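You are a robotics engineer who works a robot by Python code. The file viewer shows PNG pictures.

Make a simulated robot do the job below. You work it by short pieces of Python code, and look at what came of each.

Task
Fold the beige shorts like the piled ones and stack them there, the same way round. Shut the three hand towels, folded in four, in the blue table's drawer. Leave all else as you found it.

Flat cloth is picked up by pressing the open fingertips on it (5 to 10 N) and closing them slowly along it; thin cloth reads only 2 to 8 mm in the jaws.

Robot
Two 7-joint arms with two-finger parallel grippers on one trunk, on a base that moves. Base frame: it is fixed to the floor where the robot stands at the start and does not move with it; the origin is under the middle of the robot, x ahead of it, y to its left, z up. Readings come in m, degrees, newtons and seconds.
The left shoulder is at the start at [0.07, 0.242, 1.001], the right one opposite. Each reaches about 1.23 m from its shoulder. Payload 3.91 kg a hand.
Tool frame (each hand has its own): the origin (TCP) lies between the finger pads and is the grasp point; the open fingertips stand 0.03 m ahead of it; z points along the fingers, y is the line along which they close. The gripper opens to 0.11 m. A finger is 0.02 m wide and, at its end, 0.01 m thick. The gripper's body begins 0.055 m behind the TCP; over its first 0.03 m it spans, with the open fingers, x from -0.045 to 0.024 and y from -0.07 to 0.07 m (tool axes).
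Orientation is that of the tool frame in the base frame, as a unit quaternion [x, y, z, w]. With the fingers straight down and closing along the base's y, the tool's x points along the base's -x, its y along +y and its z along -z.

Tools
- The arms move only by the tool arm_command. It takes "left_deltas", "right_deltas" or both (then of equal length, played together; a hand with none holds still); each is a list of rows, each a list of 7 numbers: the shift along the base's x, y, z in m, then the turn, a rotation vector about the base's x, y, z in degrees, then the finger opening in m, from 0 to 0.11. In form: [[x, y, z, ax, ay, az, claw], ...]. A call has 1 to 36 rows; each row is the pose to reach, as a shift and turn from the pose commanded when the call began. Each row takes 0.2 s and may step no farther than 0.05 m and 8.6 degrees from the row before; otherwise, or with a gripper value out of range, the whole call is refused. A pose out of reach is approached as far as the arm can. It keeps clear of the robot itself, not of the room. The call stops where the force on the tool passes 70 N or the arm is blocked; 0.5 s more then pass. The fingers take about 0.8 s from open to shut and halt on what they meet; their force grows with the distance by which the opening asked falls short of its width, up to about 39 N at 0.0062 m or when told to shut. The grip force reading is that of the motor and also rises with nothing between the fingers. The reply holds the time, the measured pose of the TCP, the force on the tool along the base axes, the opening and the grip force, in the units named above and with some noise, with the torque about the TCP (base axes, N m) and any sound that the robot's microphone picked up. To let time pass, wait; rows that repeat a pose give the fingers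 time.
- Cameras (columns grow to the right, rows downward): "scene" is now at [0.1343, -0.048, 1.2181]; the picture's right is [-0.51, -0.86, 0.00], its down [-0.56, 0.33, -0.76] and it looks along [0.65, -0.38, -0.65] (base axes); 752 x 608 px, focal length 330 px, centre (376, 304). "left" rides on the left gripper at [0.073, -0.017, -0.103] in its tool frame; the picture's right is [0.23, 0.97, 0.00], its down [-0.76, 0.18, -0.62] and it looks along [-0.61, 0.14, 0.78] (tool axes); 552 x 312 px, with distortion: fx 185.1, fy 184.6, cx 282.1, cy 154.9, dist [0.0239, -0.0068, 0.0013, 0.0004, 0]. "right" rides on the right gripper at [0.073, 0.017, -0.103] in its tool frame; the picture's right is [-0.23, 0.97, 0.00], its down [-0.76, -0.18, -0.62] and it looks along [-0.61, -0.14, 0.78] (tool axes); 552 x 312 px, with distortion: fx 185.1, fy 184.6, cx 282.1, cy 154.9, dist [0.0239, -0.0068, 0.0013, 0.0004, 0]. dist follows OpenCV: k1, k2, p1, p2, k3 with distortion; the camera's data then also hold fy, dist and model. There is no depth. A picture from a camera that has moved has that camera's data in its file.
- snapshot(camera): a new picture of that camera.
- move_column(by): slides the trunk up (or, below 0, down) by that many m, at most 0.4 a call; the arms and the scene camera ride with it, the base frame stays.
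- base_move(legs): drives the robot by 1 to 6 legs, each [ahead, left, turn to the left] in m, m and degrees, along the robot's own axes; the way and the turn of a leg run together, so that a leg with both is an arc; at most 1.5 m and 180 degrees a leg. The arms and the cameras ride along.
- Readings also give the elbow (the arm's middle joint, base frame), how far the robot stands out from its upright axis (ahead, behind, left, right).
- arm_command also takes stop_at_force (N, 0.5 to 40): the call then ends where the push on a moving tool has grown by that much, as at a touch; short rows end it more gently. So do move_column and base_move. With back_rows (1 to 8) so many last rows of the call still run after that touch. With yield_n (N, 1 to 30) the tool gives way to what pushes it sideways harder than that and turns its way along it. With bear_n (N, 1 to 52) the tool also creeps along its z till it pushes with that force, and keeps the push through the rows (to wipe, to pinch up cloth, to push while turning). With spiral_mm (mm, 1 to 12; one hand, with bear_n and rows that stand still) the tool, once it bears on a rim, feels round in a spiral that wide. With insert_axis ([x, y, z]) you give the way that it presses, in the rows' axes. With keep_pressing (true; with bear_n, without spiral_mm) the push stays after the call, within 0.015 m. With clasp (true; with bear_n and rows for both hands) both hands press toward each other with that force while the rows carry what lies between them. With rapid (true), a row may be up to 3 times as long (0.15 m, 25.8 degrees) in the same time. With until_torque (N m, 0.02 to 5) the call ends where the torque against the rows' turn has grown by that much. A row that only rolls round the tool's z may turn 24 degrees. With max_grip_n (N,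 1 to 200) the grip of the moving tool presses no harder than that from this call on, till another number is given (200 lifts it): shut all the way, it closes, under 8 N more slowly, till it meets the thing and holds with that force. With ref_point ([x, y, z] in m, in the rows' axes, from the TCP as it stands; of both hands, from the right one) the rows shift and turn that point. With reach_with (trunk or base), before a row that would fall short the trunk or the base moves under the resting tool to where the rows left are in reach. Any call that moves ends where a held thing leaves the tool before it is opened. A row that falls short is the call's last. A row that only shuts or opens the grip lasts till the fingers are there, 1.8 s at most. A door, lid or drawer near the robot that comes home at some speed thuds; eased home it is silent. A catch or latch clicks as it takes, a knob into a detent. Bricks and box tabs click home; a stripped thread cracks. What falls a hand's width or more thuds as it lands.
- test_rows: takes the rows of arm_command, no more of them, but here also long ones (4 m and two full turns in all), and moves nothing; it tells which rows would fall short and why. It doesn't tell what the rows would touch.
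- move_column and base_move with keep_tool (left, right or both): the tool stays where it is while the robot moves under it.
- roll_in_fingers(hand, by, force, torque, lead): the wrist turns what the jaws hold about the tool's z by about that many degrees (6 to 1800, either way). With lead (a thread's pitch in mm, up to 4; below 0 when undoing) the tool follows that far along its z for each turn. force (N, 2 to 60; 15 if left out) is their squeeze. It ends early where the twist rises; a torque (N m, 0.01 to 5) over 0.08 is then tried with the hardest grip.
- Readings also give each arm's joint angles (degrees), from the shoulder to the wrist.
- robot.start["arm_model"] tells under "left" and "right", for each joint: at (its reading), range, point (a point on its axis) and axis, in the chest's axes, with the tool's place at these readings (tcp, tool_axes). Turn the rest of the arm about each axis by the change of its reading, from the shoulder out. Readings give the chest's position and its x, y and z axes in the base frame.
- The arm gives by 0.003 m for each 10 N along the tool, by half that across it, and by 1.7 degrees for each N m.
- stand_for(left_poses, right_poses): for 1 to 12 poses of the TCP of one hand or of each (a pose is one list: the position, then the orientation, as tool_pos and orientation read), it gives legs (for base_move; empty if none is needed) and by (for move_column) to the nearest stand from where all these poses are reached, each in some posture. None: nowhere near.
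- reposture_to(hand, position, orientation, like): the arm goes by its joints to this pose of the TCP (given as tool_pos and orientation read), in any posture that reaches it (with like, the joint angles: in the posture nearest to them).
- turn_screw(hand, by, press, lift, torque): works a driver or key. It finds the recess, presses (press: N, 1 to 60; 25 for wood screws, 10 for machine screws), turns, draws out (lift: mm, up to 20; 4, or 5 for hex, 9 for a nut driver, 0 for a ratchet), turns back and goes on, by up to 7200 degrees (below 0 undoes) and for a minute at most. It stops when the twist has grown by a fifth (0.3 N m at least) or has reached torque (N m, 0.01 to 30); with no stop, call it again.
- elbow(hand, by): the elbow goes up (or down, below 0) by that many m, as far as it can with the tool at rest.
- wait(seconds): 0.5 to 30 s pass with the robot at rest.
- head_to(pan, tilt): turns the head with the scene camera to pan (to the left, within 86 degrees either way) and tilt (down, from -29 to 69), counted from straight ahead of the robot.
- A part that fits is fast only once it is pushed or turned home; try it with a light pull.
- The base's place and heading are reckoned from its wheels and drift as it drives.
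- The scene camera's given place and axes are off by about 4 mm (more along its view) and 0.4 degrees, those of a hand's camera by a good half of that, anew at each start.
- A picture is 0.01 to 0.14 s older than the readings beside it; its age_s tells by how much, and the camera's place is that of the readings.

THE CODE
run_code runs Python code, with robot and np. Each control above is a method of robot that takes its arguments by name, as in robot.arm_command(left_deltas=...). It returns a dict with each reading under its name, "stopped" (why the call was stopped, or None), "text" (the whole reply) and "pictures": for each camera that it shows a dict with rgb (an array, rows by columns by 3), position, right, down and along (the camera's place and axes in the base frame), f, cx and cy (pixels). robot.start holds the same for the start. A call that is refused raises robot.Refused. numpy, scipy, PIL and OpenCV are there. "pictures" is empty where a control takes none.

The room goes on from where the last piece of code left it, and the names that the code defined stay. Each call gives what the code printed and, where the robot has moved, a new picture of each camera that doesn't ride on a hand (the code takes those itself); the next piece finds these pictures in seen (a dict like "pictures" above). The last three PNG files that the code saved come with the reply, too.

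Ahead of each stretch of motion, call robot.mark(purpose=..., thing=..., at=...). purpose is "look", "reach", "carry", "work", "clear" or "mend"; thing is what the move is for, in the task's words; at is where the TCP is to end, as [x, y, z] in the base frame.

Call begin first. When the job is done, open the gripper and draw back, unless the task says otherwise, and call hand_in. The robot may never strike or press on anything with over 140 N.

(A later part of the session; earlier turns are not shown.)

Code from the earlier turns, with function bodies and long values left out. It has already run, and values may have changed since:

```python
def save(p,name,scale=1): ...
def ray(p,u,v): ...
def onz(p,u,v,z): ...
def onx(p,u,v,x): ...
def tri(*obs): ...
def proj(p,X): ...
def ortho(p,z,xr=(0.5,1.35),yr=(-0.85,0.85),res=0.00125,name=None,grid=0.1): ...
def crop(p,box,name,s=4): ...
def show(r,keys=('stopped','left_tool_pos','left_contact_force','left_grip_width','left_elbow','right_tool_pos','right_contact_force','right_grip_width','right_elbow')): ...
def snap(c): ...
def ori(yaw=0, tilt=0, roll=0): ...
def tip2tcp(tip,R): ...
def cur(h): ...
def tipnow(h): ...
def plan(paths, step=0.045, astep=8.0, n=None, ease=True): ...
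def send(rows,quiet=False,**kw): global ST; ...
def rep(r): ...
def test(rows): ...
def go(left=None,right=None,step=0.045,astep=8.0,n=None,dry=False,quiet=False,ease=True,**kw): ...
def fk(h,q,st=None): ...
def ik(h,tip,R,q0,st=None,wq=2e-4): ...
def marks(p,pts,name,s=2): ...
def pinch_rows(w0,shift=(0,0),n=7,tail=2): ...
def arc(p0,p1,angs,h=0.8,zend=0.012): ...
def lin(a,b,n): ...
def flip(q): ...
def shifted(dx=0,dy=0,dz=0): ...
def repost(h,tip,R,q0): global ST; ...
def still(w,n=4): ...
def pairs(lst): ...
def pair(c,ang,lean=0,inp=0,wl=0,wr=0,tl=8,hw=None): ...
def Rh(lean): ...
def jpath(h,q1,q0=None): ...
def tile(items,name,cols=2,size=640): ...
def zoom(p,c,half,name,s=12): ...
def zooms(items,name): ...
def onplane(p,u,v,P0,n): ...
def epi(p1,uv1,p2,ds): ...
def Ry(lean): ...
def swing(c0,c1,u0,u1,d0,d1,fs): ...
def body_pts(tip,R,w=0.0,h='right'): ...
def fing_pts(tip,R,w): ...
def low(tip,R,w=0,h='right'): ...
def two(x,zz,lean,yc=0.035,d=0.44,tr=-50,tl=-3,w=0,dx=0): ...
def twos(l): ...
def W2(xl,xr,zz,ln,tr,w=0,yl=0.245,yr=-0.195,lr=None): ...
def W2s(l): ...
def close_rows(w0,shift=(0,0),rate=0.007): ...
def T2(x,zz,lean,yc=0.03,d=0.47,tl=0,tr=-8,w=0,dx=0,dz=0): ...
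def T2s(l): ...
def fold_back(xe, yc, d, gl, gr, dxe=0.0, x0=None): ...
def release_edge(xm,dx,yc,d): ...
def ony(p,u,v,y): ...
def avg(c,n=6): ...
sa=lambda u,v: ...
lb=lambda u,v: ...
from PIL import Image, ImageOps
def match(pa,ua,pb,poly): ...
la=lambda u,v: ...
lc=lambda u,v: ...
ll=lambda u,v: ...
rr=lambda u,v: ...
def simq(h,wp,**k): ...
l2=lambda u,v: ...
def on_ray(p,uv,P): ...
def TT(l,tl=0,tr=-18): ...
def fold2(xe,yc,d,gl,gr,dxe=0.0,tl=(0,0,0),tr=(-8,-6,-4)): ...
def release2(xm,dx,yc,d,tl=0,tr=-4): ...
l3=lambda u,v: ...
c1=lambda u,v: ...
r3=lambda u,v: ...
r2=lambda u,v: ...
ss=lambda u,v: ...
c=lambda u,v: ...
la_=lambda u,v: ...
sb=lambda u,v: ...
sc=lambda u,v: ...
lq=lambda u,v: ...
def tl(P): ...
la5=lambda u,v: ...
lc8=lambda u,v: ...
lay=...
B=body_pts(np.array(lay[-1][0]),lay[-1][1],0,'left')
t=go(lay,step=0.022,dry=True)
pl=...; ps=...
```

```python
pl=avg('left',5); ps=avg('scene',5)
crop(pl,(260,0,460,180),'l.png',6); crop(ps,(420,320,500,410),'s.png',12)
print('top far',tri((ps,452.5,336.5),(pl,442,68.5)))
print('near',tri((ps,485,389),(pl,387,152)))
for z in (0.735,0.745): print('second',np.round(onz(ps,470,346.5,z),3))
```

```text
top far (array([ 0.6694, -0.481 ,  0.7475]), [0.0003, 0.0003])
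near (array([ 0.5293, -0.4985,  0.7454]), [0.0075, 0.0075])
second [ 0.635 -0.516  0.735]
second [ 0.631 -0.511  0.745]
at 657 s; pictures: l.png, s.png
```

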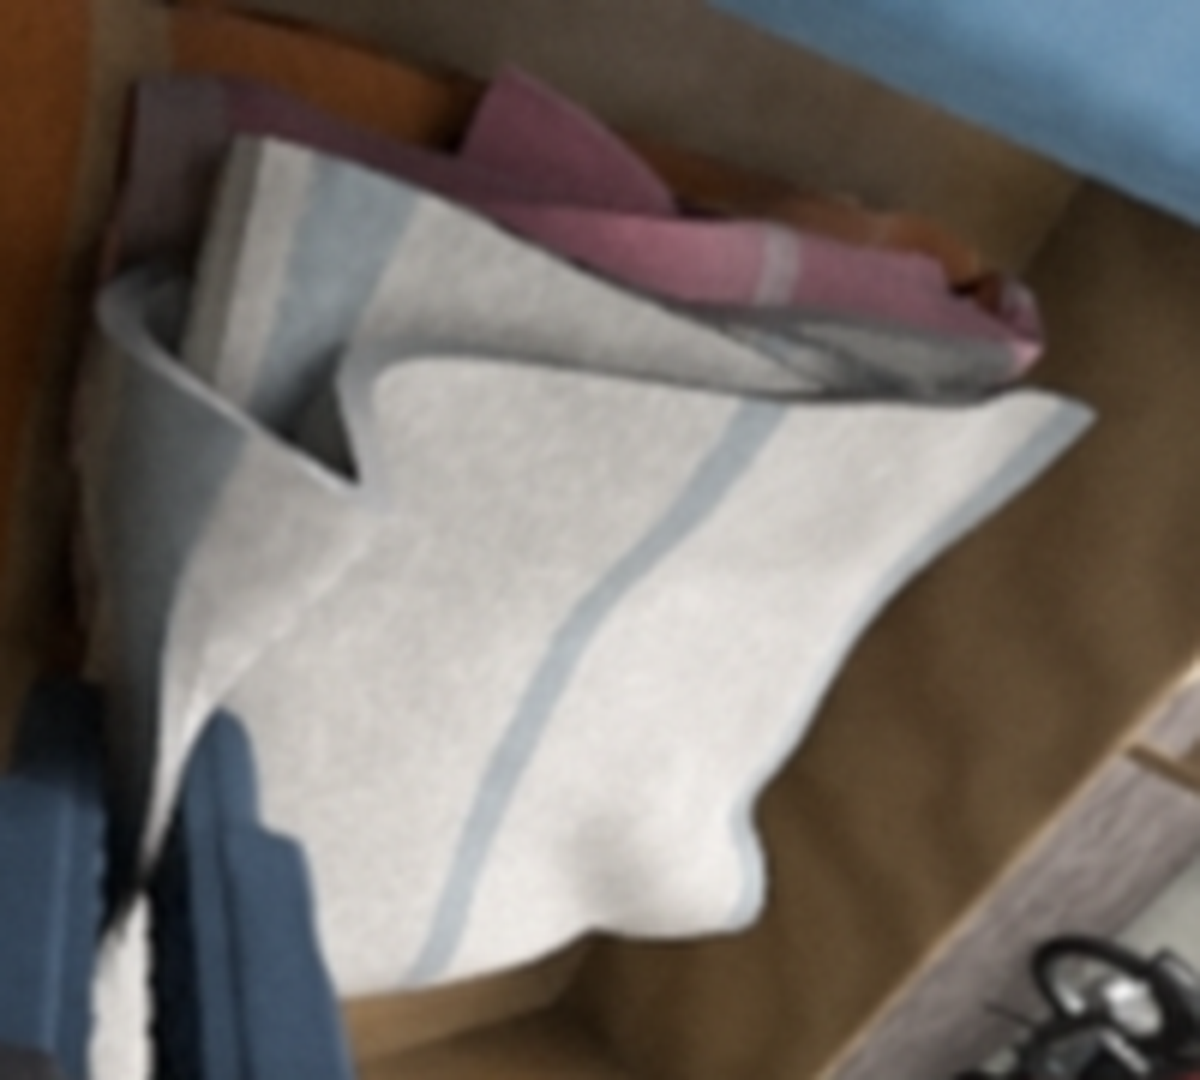

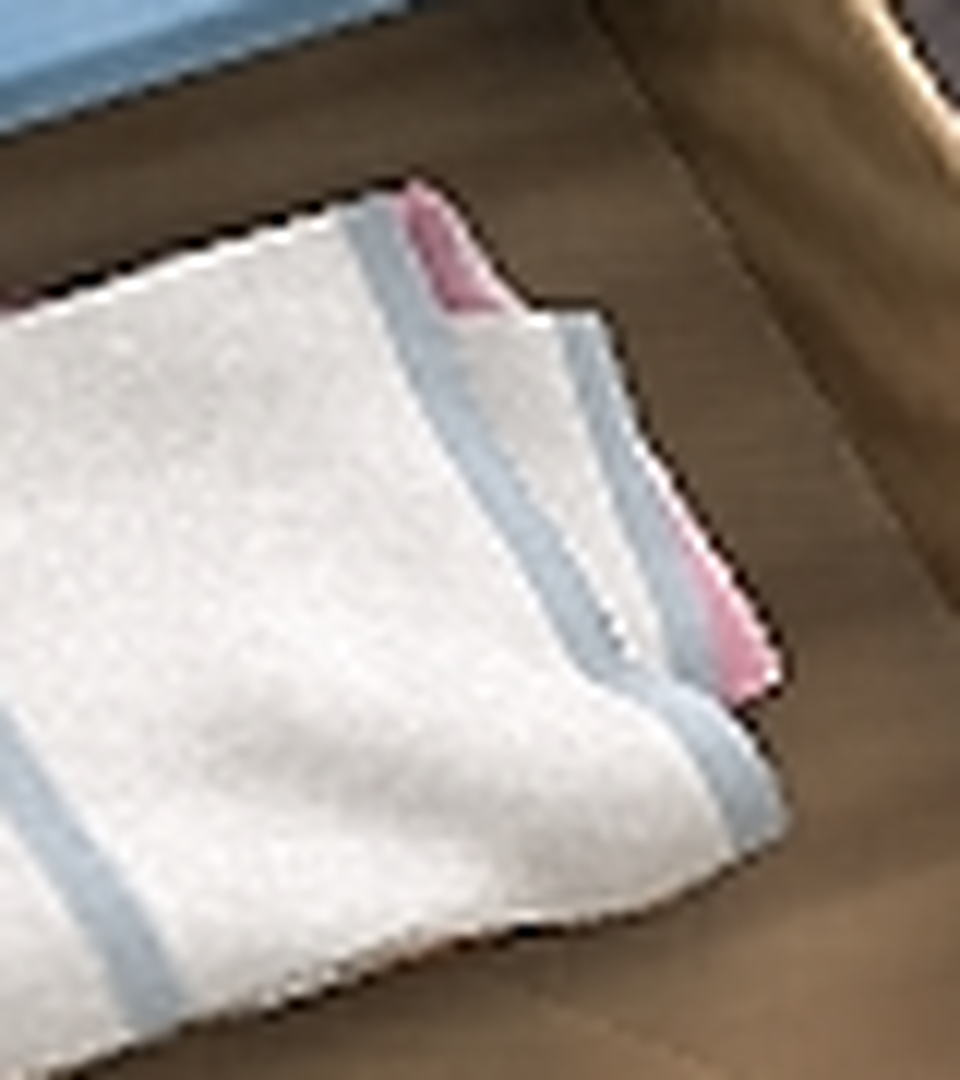

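```python
print('bottom outer corner',np.round(onz(pl,430,61,0.735),3),'pink far corner',tri((ps,455,335.2),(pl,433,58)))
Rf=ori(0,8,10)
rp=[([0.72,-0.47,0.98],ori(15,8,8),0.01),([0.615,-0.503,0.86],Rf,0.0),([0.612,-0.503,0.79],Rf,0.0)]
t=go(right=rp,step=0.045,dry=True); print(t['text'][:500])
t2=go(right=rp+[([0.612,-0.503,0.72],Rf,0.0),([0.648,-0.5,0.72],Rf,0.0)],step=0.045,dry=True); print(t2['text'][:500])
simq('right',rp,step=0.045,astep=8,n=None,ease=True)
B=body_pts(np.array([0.648,-0.5,0.72]),Rf,0,'right'); print(B[B[:,2]<0.83].round(3))
```

```text
bottom outer corner [ 0.673 -0.47   0.735] pink far corner (array([ 0.6783, -0.4973,  0.7253]), [0.0019, 0.0019])
13 rows
TEST right hand would fall short: row 9, 10 (row 9: joint 4 at its end (1 is at the shoulder); short by 0.011 m and 1.0 degrees; another posture of the arm reaches the last pose; with reach_with the robot looks for a place from which the rows are in reach)
right hand would fall short: row 9, 10 (row 9: joint 4 at its end (1 is at the shoulder); short by 0.011 m and 1.0 degrees; another posture of the arm reaches the last pose; with reach_with the robot looks for a place from which the rows are in reach)
16 rows
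TEST right hand would fall short: row 10, 11 (row 10: joint 4 at its end (1 is at the shoulder); short by 0.045 m and 4.0 degrees; another posture of the arm reaches the last pose; with reach_with the robot looks for a place from which the rows are in reach)
right hand would fall short: row 10, 11 (row 10: joint 4 at its end (1 is at the shoulder); short by 0.045 m and 4.0 degrees; another posture of the arm reaches the last pose; with reach_with the robot looks for a place from which the rows are in reach)
[ 103.   56. -107.  117.   91.  -71.   19.] 0.0 [ 0.62 -0.81  1.35]
[ 103.   59. -107.  121.   91.  -71.   23.] 0.0 [ 0.59 -0.84  1.34]
[ 103.   63. -108.  125.   89.  -71.   28.] 0.001 [ 0.56 -0.86  1.33]
[ 103.   68. -109.  129.   88.  -71.   32.] 0.001 [ 0.53 -0.87  1.32]
[ 102.   72. -110.  133.   86.  -70.   37.] 0.001 [ 0.49 -0.89  1.31]
[ 101.   76. -111.  136.   83.  -69.   41.] 0.001 [ 0.45 -0.9   1.3 ]
[  99.   80. -113.  139.   81.  -68.   45.] 0.001 [ 0.42 -0.92  1.29]
[  97.   84. -115.  142.   76.  -67.   49.] 0.001 [ 0.38 -0.92  1.28]
[  94.   88. -118.  144.   70.  -64.   52.] 0.015 [ 0.35 -0.93  1.27]
[  91.   89. -121.  144.   65.  -60.   55.] 0.033 [ 0.33 -0.93  1.26]
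[  88.   89. -124.  144.   57.  -57.   61.] 0.001 [ 0.33 -0.93  1.26]
[  85.   87. -126.  142.   53.  -54.   64.] 0.001 [ 0.35 -0.93  1.26]
[  83.   84. -127.  140.   49.  -51.   66.] 0.001 [ 0.37 -0.92  1.25]
[[ 0.664 -0.584  0.794]
 [ 0.66  -0.446  0.819]
 [ 0.614 -0.584  0.788]
 [ 0.611 -0.446  0.812]
 [ 0.681 -0.534  0.806]
 [ 0.68  -0.495  0.813]
 [ 0.541 -0.523  0.829]]
at 657 s; pictures: scene
```

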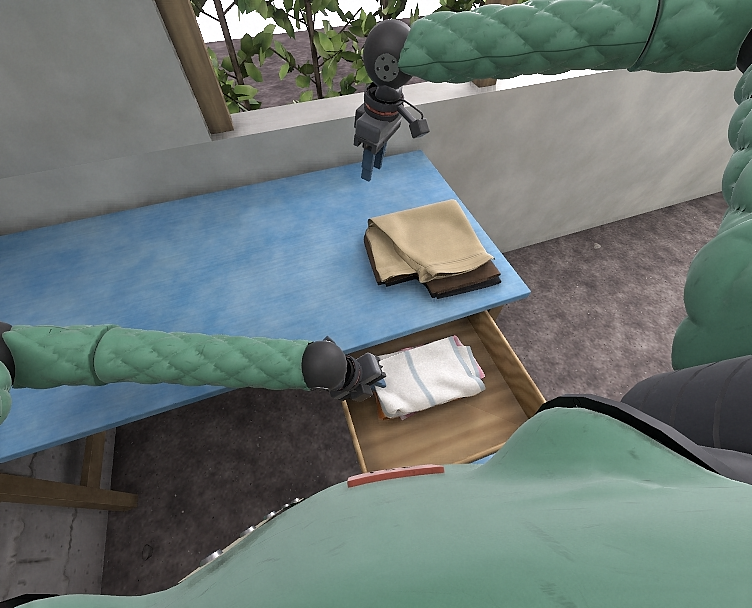

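```python
for z in (0.695,0.705,0.715): print(z,'pink flap apex',np.round(onz(pl,260+510/6,68/6,z),3),'pink top corner',np.round(onz(pl,260+137/6,80/6,z),3),'orange',np.round(onz(pl,260+178/6,5/6,z),3))
for z in (0.73,0.745): print(z,'white inner crease',np.round(onz(pl,260+262/6,137/6,z),3),'outer crease',np.round(onz(pl,260+100/6,300/6,z),3),np.round(onz(pl,260+370/6,490/6,z),3))
im=Image.fromarray(pl['rgb']).crop((230,0,450,90)).resize((1540,630),Image.LANCZOS); ImageOps.autocontrast(im,cutoff=(0,15)).save('l.png')
```

```text
0.695 pink flap apex [ 0.691 -0.344  0.695] pink top corner [ 0.676 -0.279  0.695] orange [ 0.685 -0.283  0.695]
0.705 pink flap apex [ 0.69  -0.334  0.705] pink top corner [ 0.676 -0.273  0.705] orange [ 0.684 -0.277  0.705]
0.715 pink flap apex [ 0.689 -0.324  0.715] pink top corner [ 0.676 -0.267  0.715] orange [ 0.684 -0.271  0.715]
0.73 white inner crease [ 0.675 -0.276  0.73 ] outer crease [ 0.656 -0.259  0.73 ] [ 0.637 -0.312  0.73 ]
0.745 white inner crease [ 0.675 -0.265  0.745] outer crease [ 0.658 -0.25   0.745] [ 0.642 -0.297  0.745]
at 657 s; pictures: l.png
```

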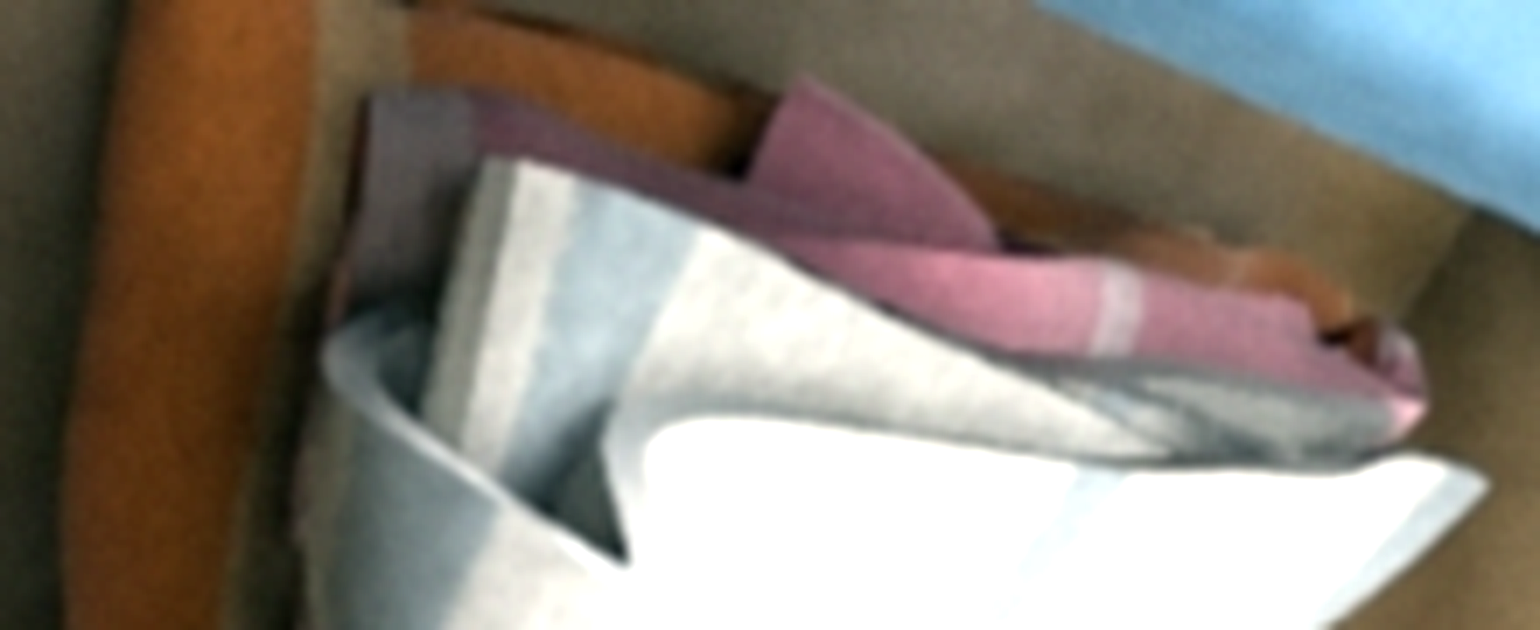

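```python
R0=ori(-179,0,30); T0=np.array([0.607,-0.266,0.75])
robot.mark(purpose='clear',thing='hand towels',at=[0.607,-0.24,0.80])
r=go([(T0+[0,0.002,0.001],R0,0.028)],n=3,quiet=True)
Rf=ori(-179,-8,0)
lp=[(T0+[0,0.024,0.036],R0,0.032),([0.608,-0.27,0.84],ori(-179,-2,20),0.02),([0.612,-0.45,0.83],ori(-179,-7,4),0.0),([0.612,-0.505,0.79],Rf,0.0)]
t=go(lp,step=0.035,dry=True); print(t['text'][:300])
if 'every row' in t['text']:
    robot.mark(purpose='mend',thing='hand towels',at=[0.612,-0.505,0.79])
    r=go(lp,step=0.035)
    ps=avg('scene',4); crop(ps,(340,290,540,450),'s.png',6); pl=avg('left',4); save(pl,'l.png',2)
```

```text
11 rows
TEST every row is in reach
every row is in reach
t660.9 stop=None
  l tip [0.6121, -0.5046, 0.7896] F [-0.5, 0.7, -0.2] w 0.0000 g 28 el [0.776, -0.052, 1.107]
  r tip [0.9505, -0.3599, 1.0593] F [-0.3, 0.2, 0.6] w 0.0389 g 0 el [0.639, -0.795, 1.356]
   ["left joints allow a turn about the tool's z of: [120.0, -210.0]"]
at 661 s; pictures: scene, s.png, l.png
```

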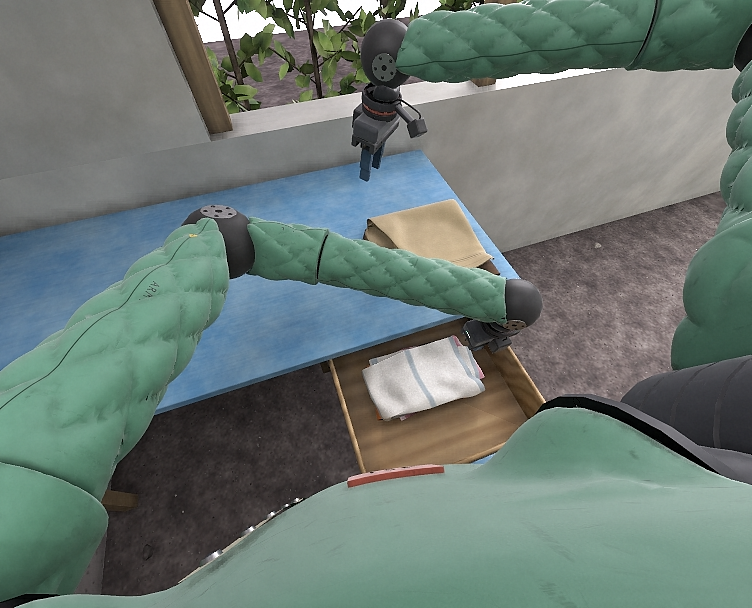

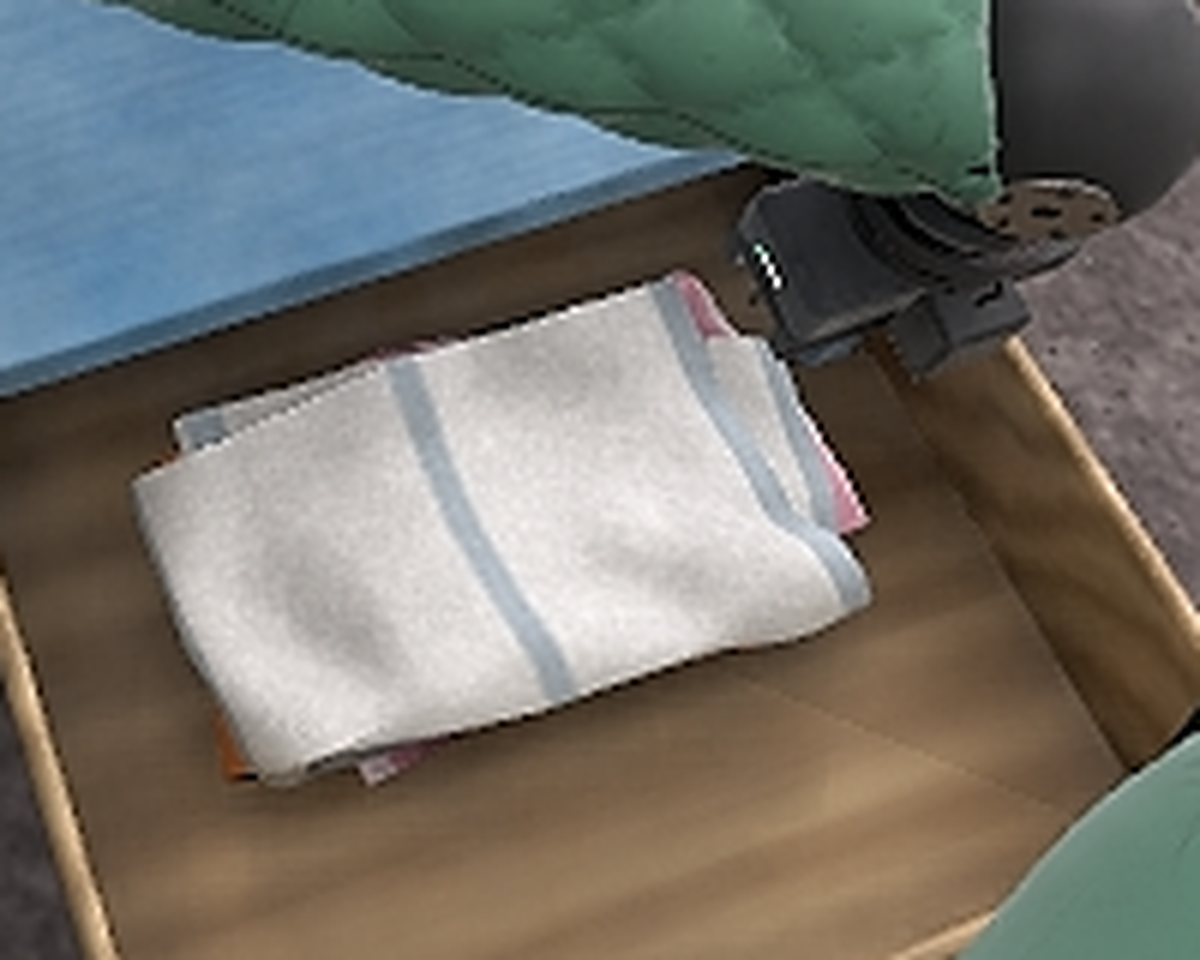

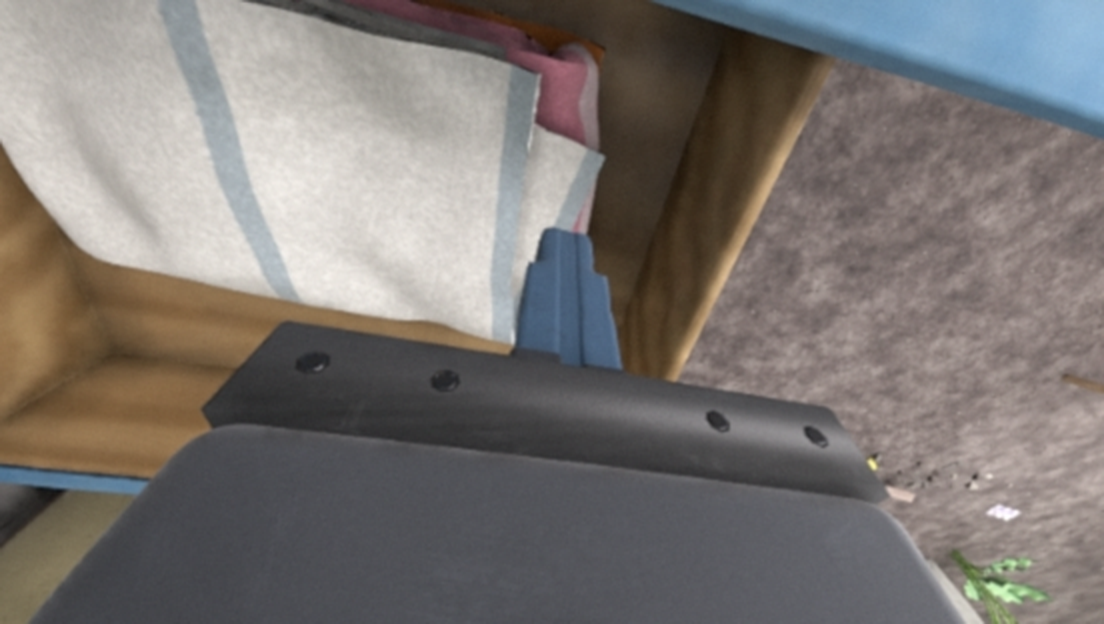

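```python
crop(pl,(220,0,330,130),'l.png',9); crop(ps,(440,325,500,400),'s.png',14)
print('TI',tri((ps,467.7,346.6),(pl,302,78)),'TO',tri((ps,453,335.8),(pl,270,37.5)))
print('mid stripe far',tri((ps,340+400/6,290+362/6),(pl,88,0)),'near',tri((ps,340+560/6,290+697/6),(pl,145,149)))
for u in [(720,400),(760,480),(810,535),(855,575)]: print('TO edge',match(ps,(340+(u[0]+12)/6,290+u[1]/6),pl,[(270,37.5),(265,75),(260,110),(258,170)]))
print('hook',match(ps,(340+440/6,290+343/6),pl,[(170,0),(260,18)]))
```

```text
TI (array([ 0.6433, -0.5209,  0.7164]), [0.0009, 0.0009]) TO (array([ 0.669 , -0.482 ,  0.7523]), [0.0011, 0.0011])
mid stripe far (array([ 0.661 , -0.356 ,  0.7623]), [0.0009, 0.0009]) near (array([ 0.5269, -0.3668,  0.7381]), [0.0031, 0.0031])
TO edge (array([ 0.6145, -0.4838,  0.7392]), np.float64(0.0002), array([261.3, 100.7]))
TO edge (array([ 0.5798, -0.4869,  0.7326]), np.float64(0.0007), array([259.3, 130. ]))
TO edge (array([ 0.5513, -0.4919,  0.7388]), np.float64(0.0002), array([258.5, 154. ]))
TO edge (array([ 0.5323, -0.4975,  0.739 ]), np.float64(0.0031), array([258.1, 166. ]))
hook (array([ 0.68  , -0.3877,  0.7187]), np.float64(0.0044), array([170.,   0.]))
at 661 s; pictures: l.png, s.png
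```

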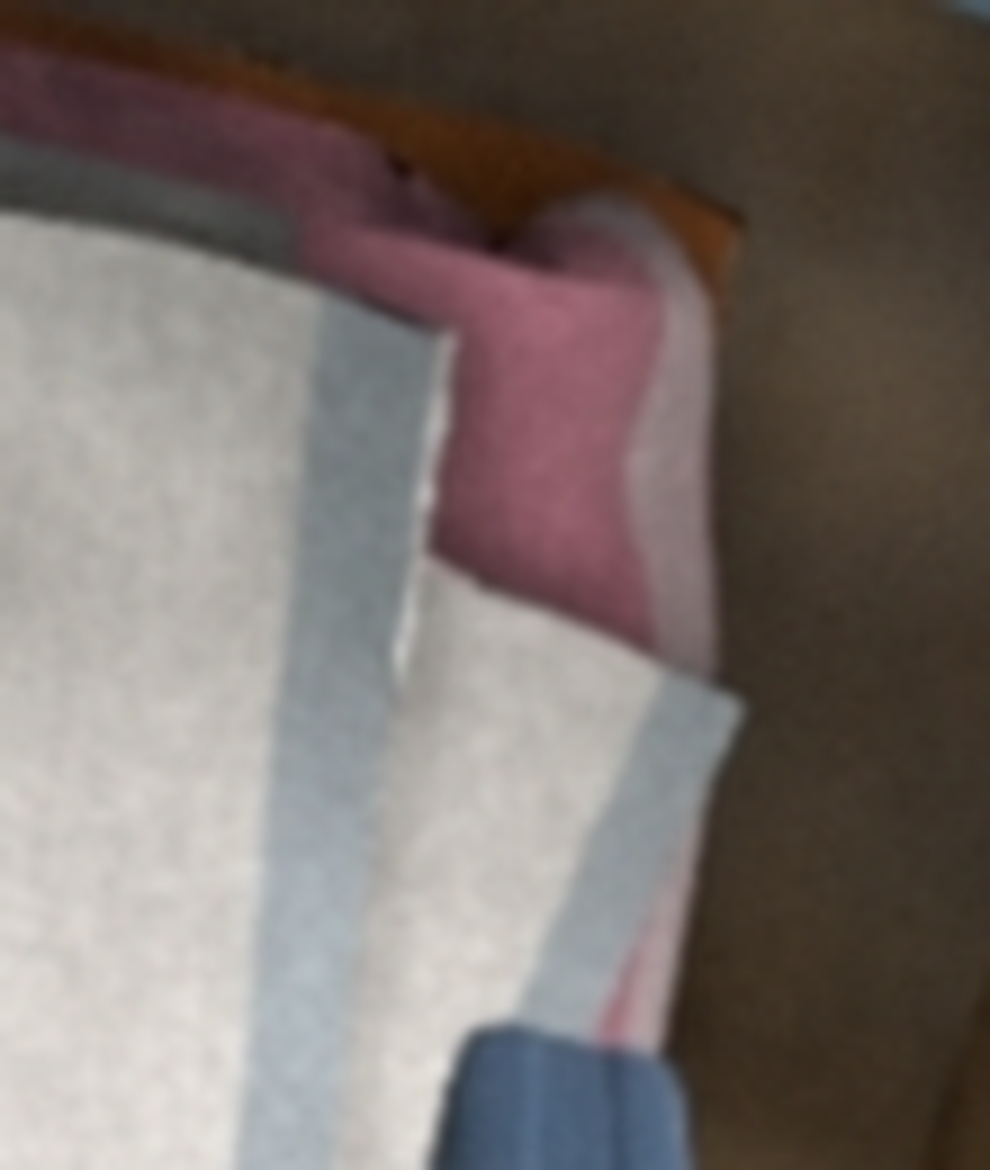

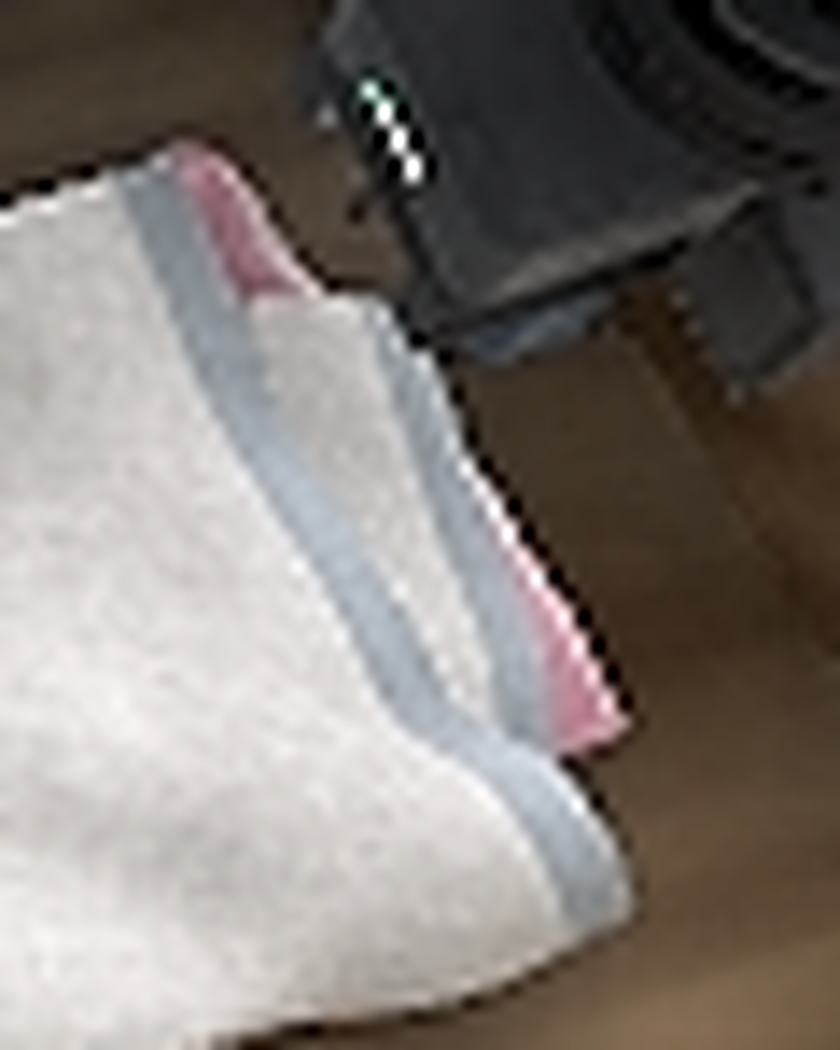

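```python
robot.mark(purpose='mend',thing='hand towels',at=[0.62,-0.509,0.71])
r=go([([0.62,-0.509,0.728],Rf,0.0)],step=0.03,quiet=True); F0=np.array(r['left_force'] if 'left_force' in r else [0,0,0]); 
r=go([([0.62,-0.509,0.706],Rf,0.0)],step=0.006,stop_at_force=1.5)
ps=avg('scene',3); crop(ps,(420,315,510,405),'s.png',10); pl=avg('left',3); save(pl,'l.png',2)
```

```text
t663.3 stop=None
  l tip [0.6201, -0.5087, 0.7061] F [-0.6, 0.8, 0.4] w 0.0000 g 28 el [0.758, -0.058, 1.068]
  r tip [0.9505, -0.3606, 1.0592] F [-0.6, -0.1, 0.5] w 0.0389 g 0 el [0.638, -0.795, 1.3559]
   ["left joints allow a turn about the tool's z of: [110.0, -200.0]"]
at 663 s; pictures: scene, s.png, l.png
```

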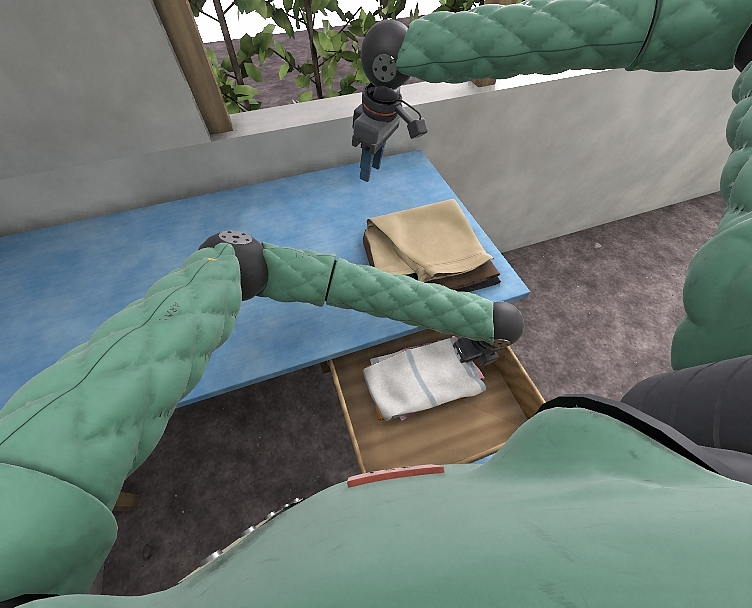

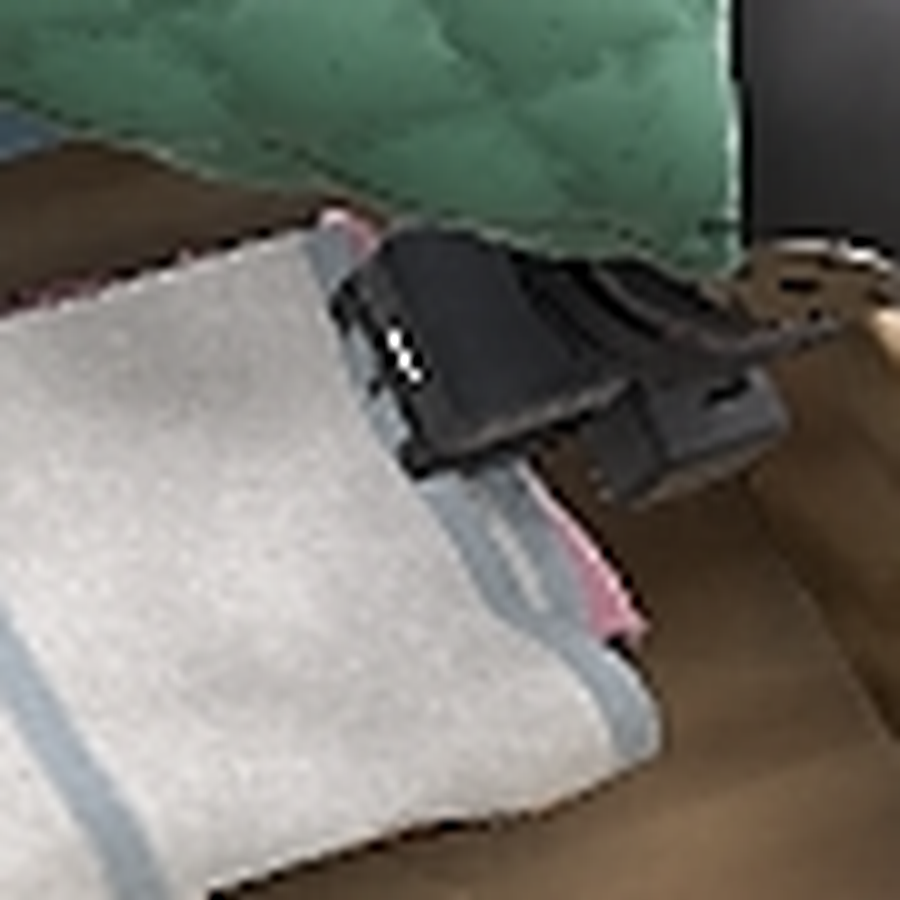

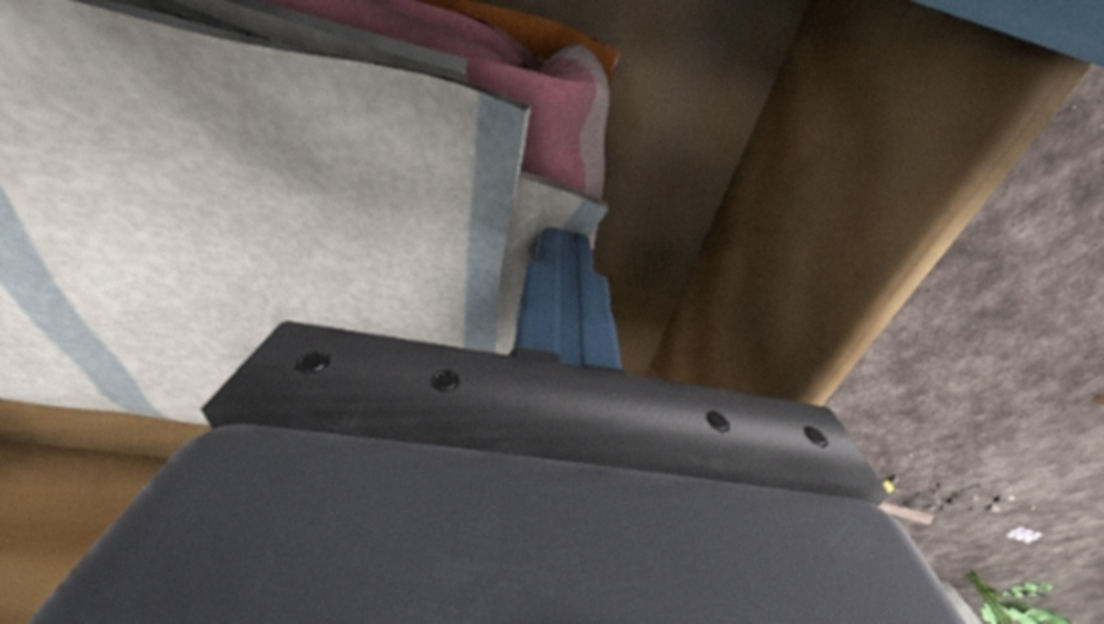

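```python
robot.mark(purpose='mend',thing='hand towels',at=[0.644,-0.493,0.705])
r=go([([0.644,-0.493,0.705],Rf,0.0)],step=0.006)
ps=avg('scene',3); crop(ps,(420,315,510,405),'s.png',10); pl=avg('left',3); save(pl,'l.png',2)
```

```text
t664.7 stop=None
  l tip [0.6438, -0.4932, 0.7047] F [-1.2, -0.2, 0.5] w 0.0000 g 28 el [0.766, -0.036, 1.072]
  r tip [0.9506, -0.3605, 1.0591] F [-0.5, -0.1, 0.6] w 0.0389 g 0 el [0.638, -0.795, 1.3559]
   ["left joints allow a turn about the tool's z of: [110.0, -220.0]"]
at 665 s; pictures: scene, s.png, l.png
```

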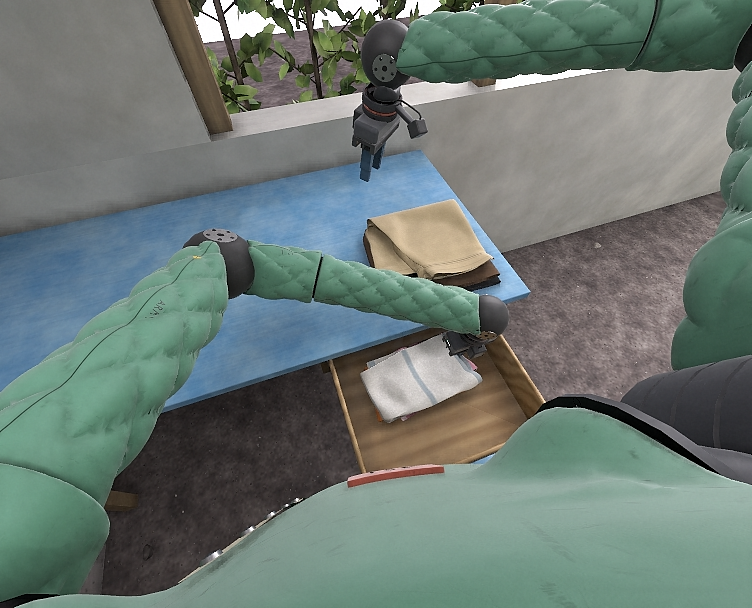

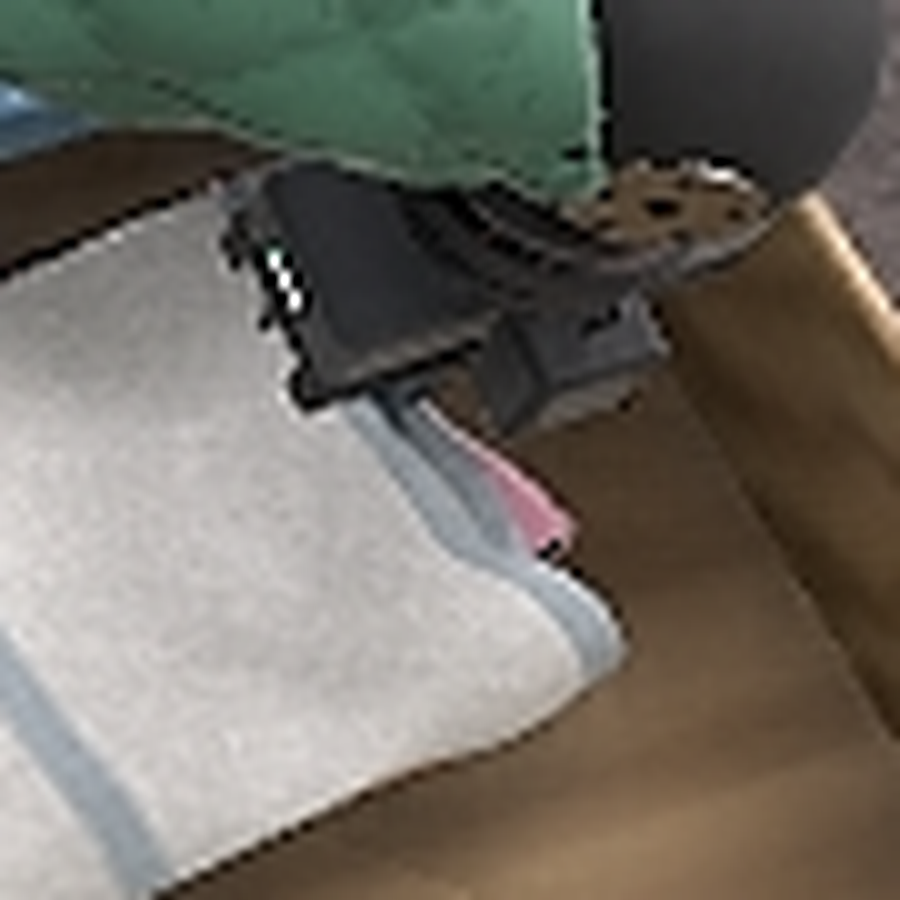

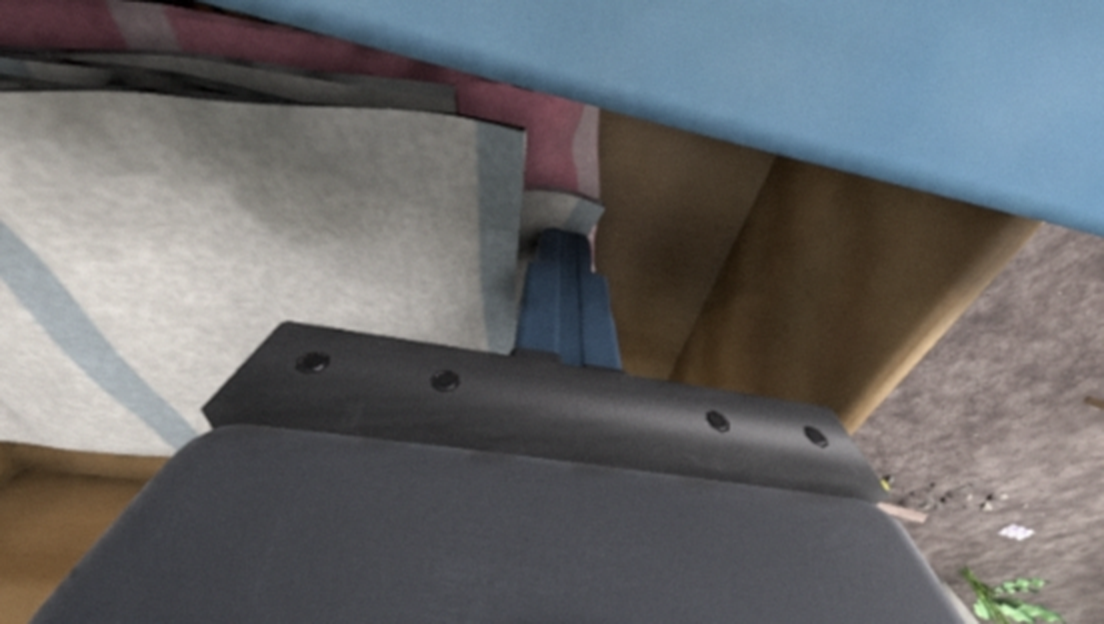

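```python
Rk=ori(-179,-15,0)
robot.mark(purpose='mend',thing='hand towels',at=[0.606,-0.506,0.705])
r=go([([0.606,-0.506,0.705],Rf,0.0)],step=0.009,quiet=True)
lp=[([0.606,-0.508,0.76],Rf,0.0),([0.625,-0.47,0.795],ori(-179,-10,0),0.0),([0.665,-0.385,0.795],Rk,0.0)]
t=go(lp,step=0.03,dry=True); print(t['text'][:200])
if 'every row' in t['text']:
    robot.mark(purpose='mend',thing='hand towels',at=[0.665,-0.385,0.795])
    r=go(lp,step=0.03)
    ps=avg('scene',4); crop(ps,(340,290,540,450),'s.png',6); pl=avg('left',4); save(pl,'l.png',2)
```

```text
7 rows
TEST every row is in reach
every row is in reach
t668.1 stop=None
  l tip [0.6647, -0.3843, 0.7948] F [-0.3, 0.6, 0.2] w 0.0000 g 28 el [0.806, 0.056, 1.142]
  r tip [0.9506, -0.3603, 1.0593] F [-0.5, 0.5, 0.5] w 0.0389 g 0 el [0.637, -0.797, 1.356]
   ["left joints allow a turn about the tool's z of: [130.0, -270.0]"]
at 668 s; pictures: scene, s.png, l.png
```

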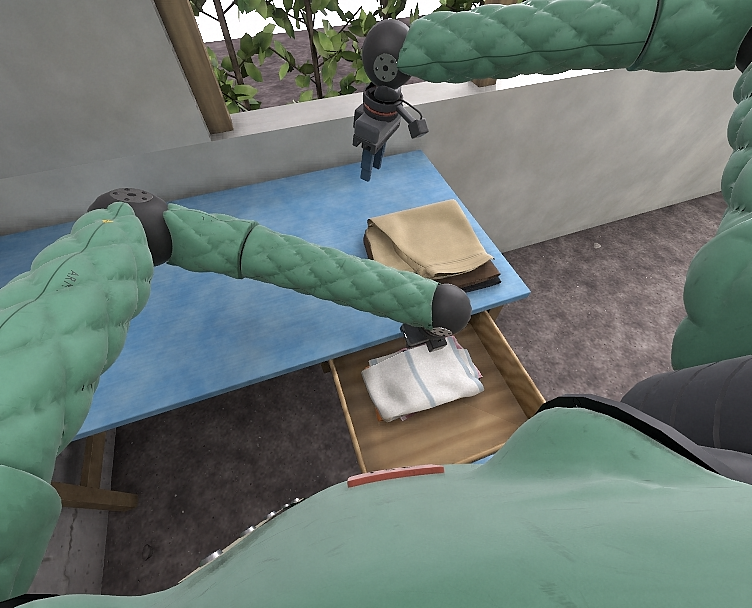

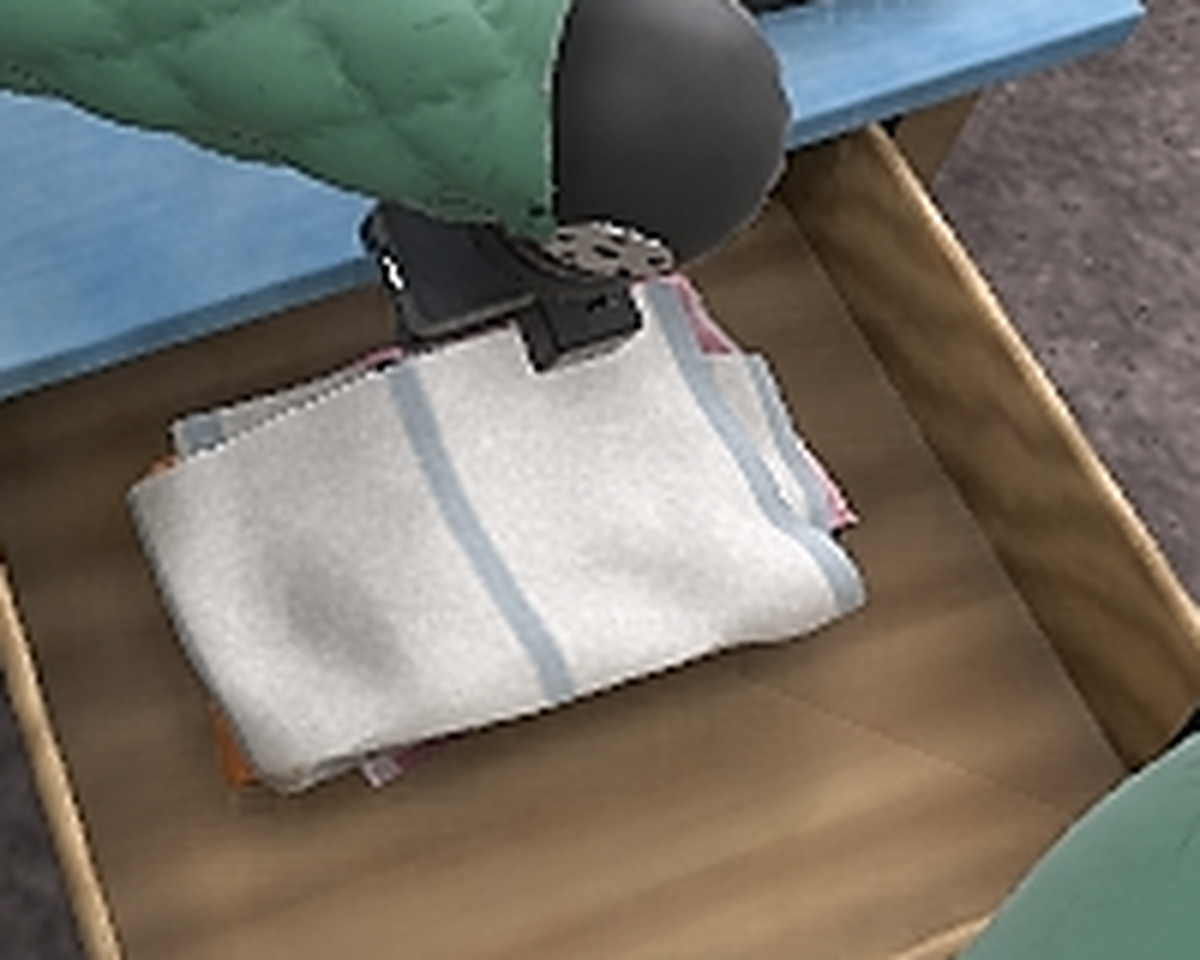

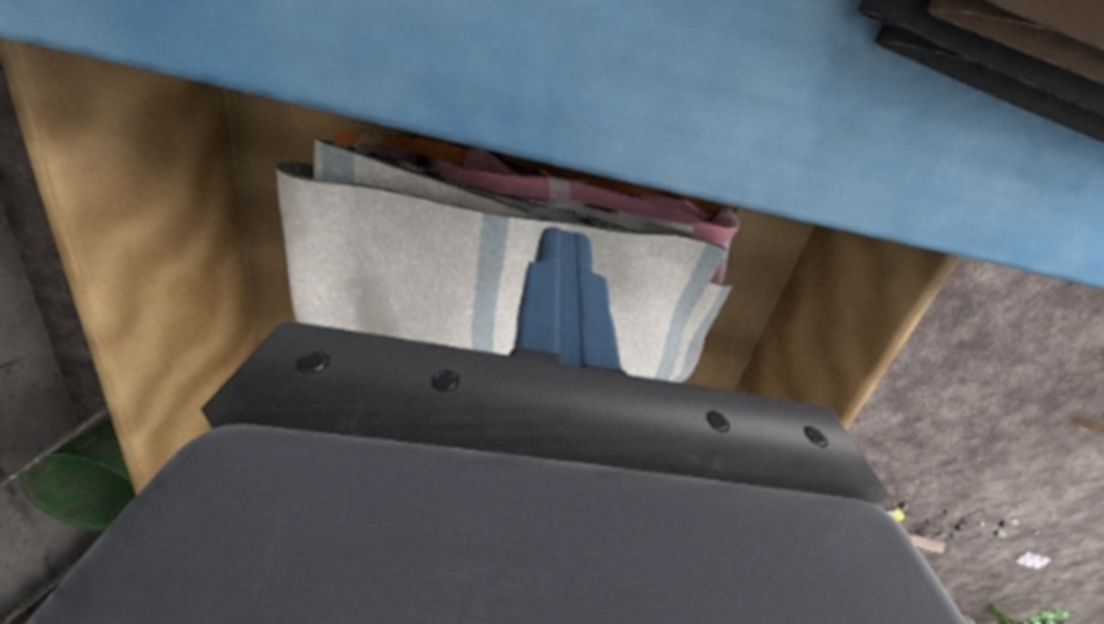

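```python
pl2=avg('left',8)
im=Image.fromarray(pl2['rgb']).crop((150,50,380,130)).resize((1610,560),Image.LANCZOS); a=np.array(im).astype(float); Image.fromarray(np.clip(255*(a/160)**0.75,0,255).astype(np.uint8)).save('l.png')
im=Image.fromarray(pl2['rgb']).crop((210,60,300,115)).resize((1350,825),Image.LANCZOS); a=np.array(im).astype(float); Image.fromarray(np.clip(255*(a/130)**0.75,0,255).astype(np.uint8)).save('l2.png')
print(pl2['position'])
for z in (0.695,0.71,0.725): print(z,np.round(onz(pl2,235,75,z),3))
print('table edge',np.round(onz(pl2,280,84,0.80),4),np.round(onz(pl2,280,84,0.775),4))
```

```text
[ 0.7011 -0.366   0.9424]
0.695 [ 0.688 -0.326  0.695]
0.71 [ 0.689 -0.329  0.71 ]
0.725 [ 0.69  -0.331  0.725]
table edge [ 0.6952 -0.3749  0.8   ] [ 0.6942 -0.3764  0.775 ]
at 668 s; pictures: l.png, l2.png
```

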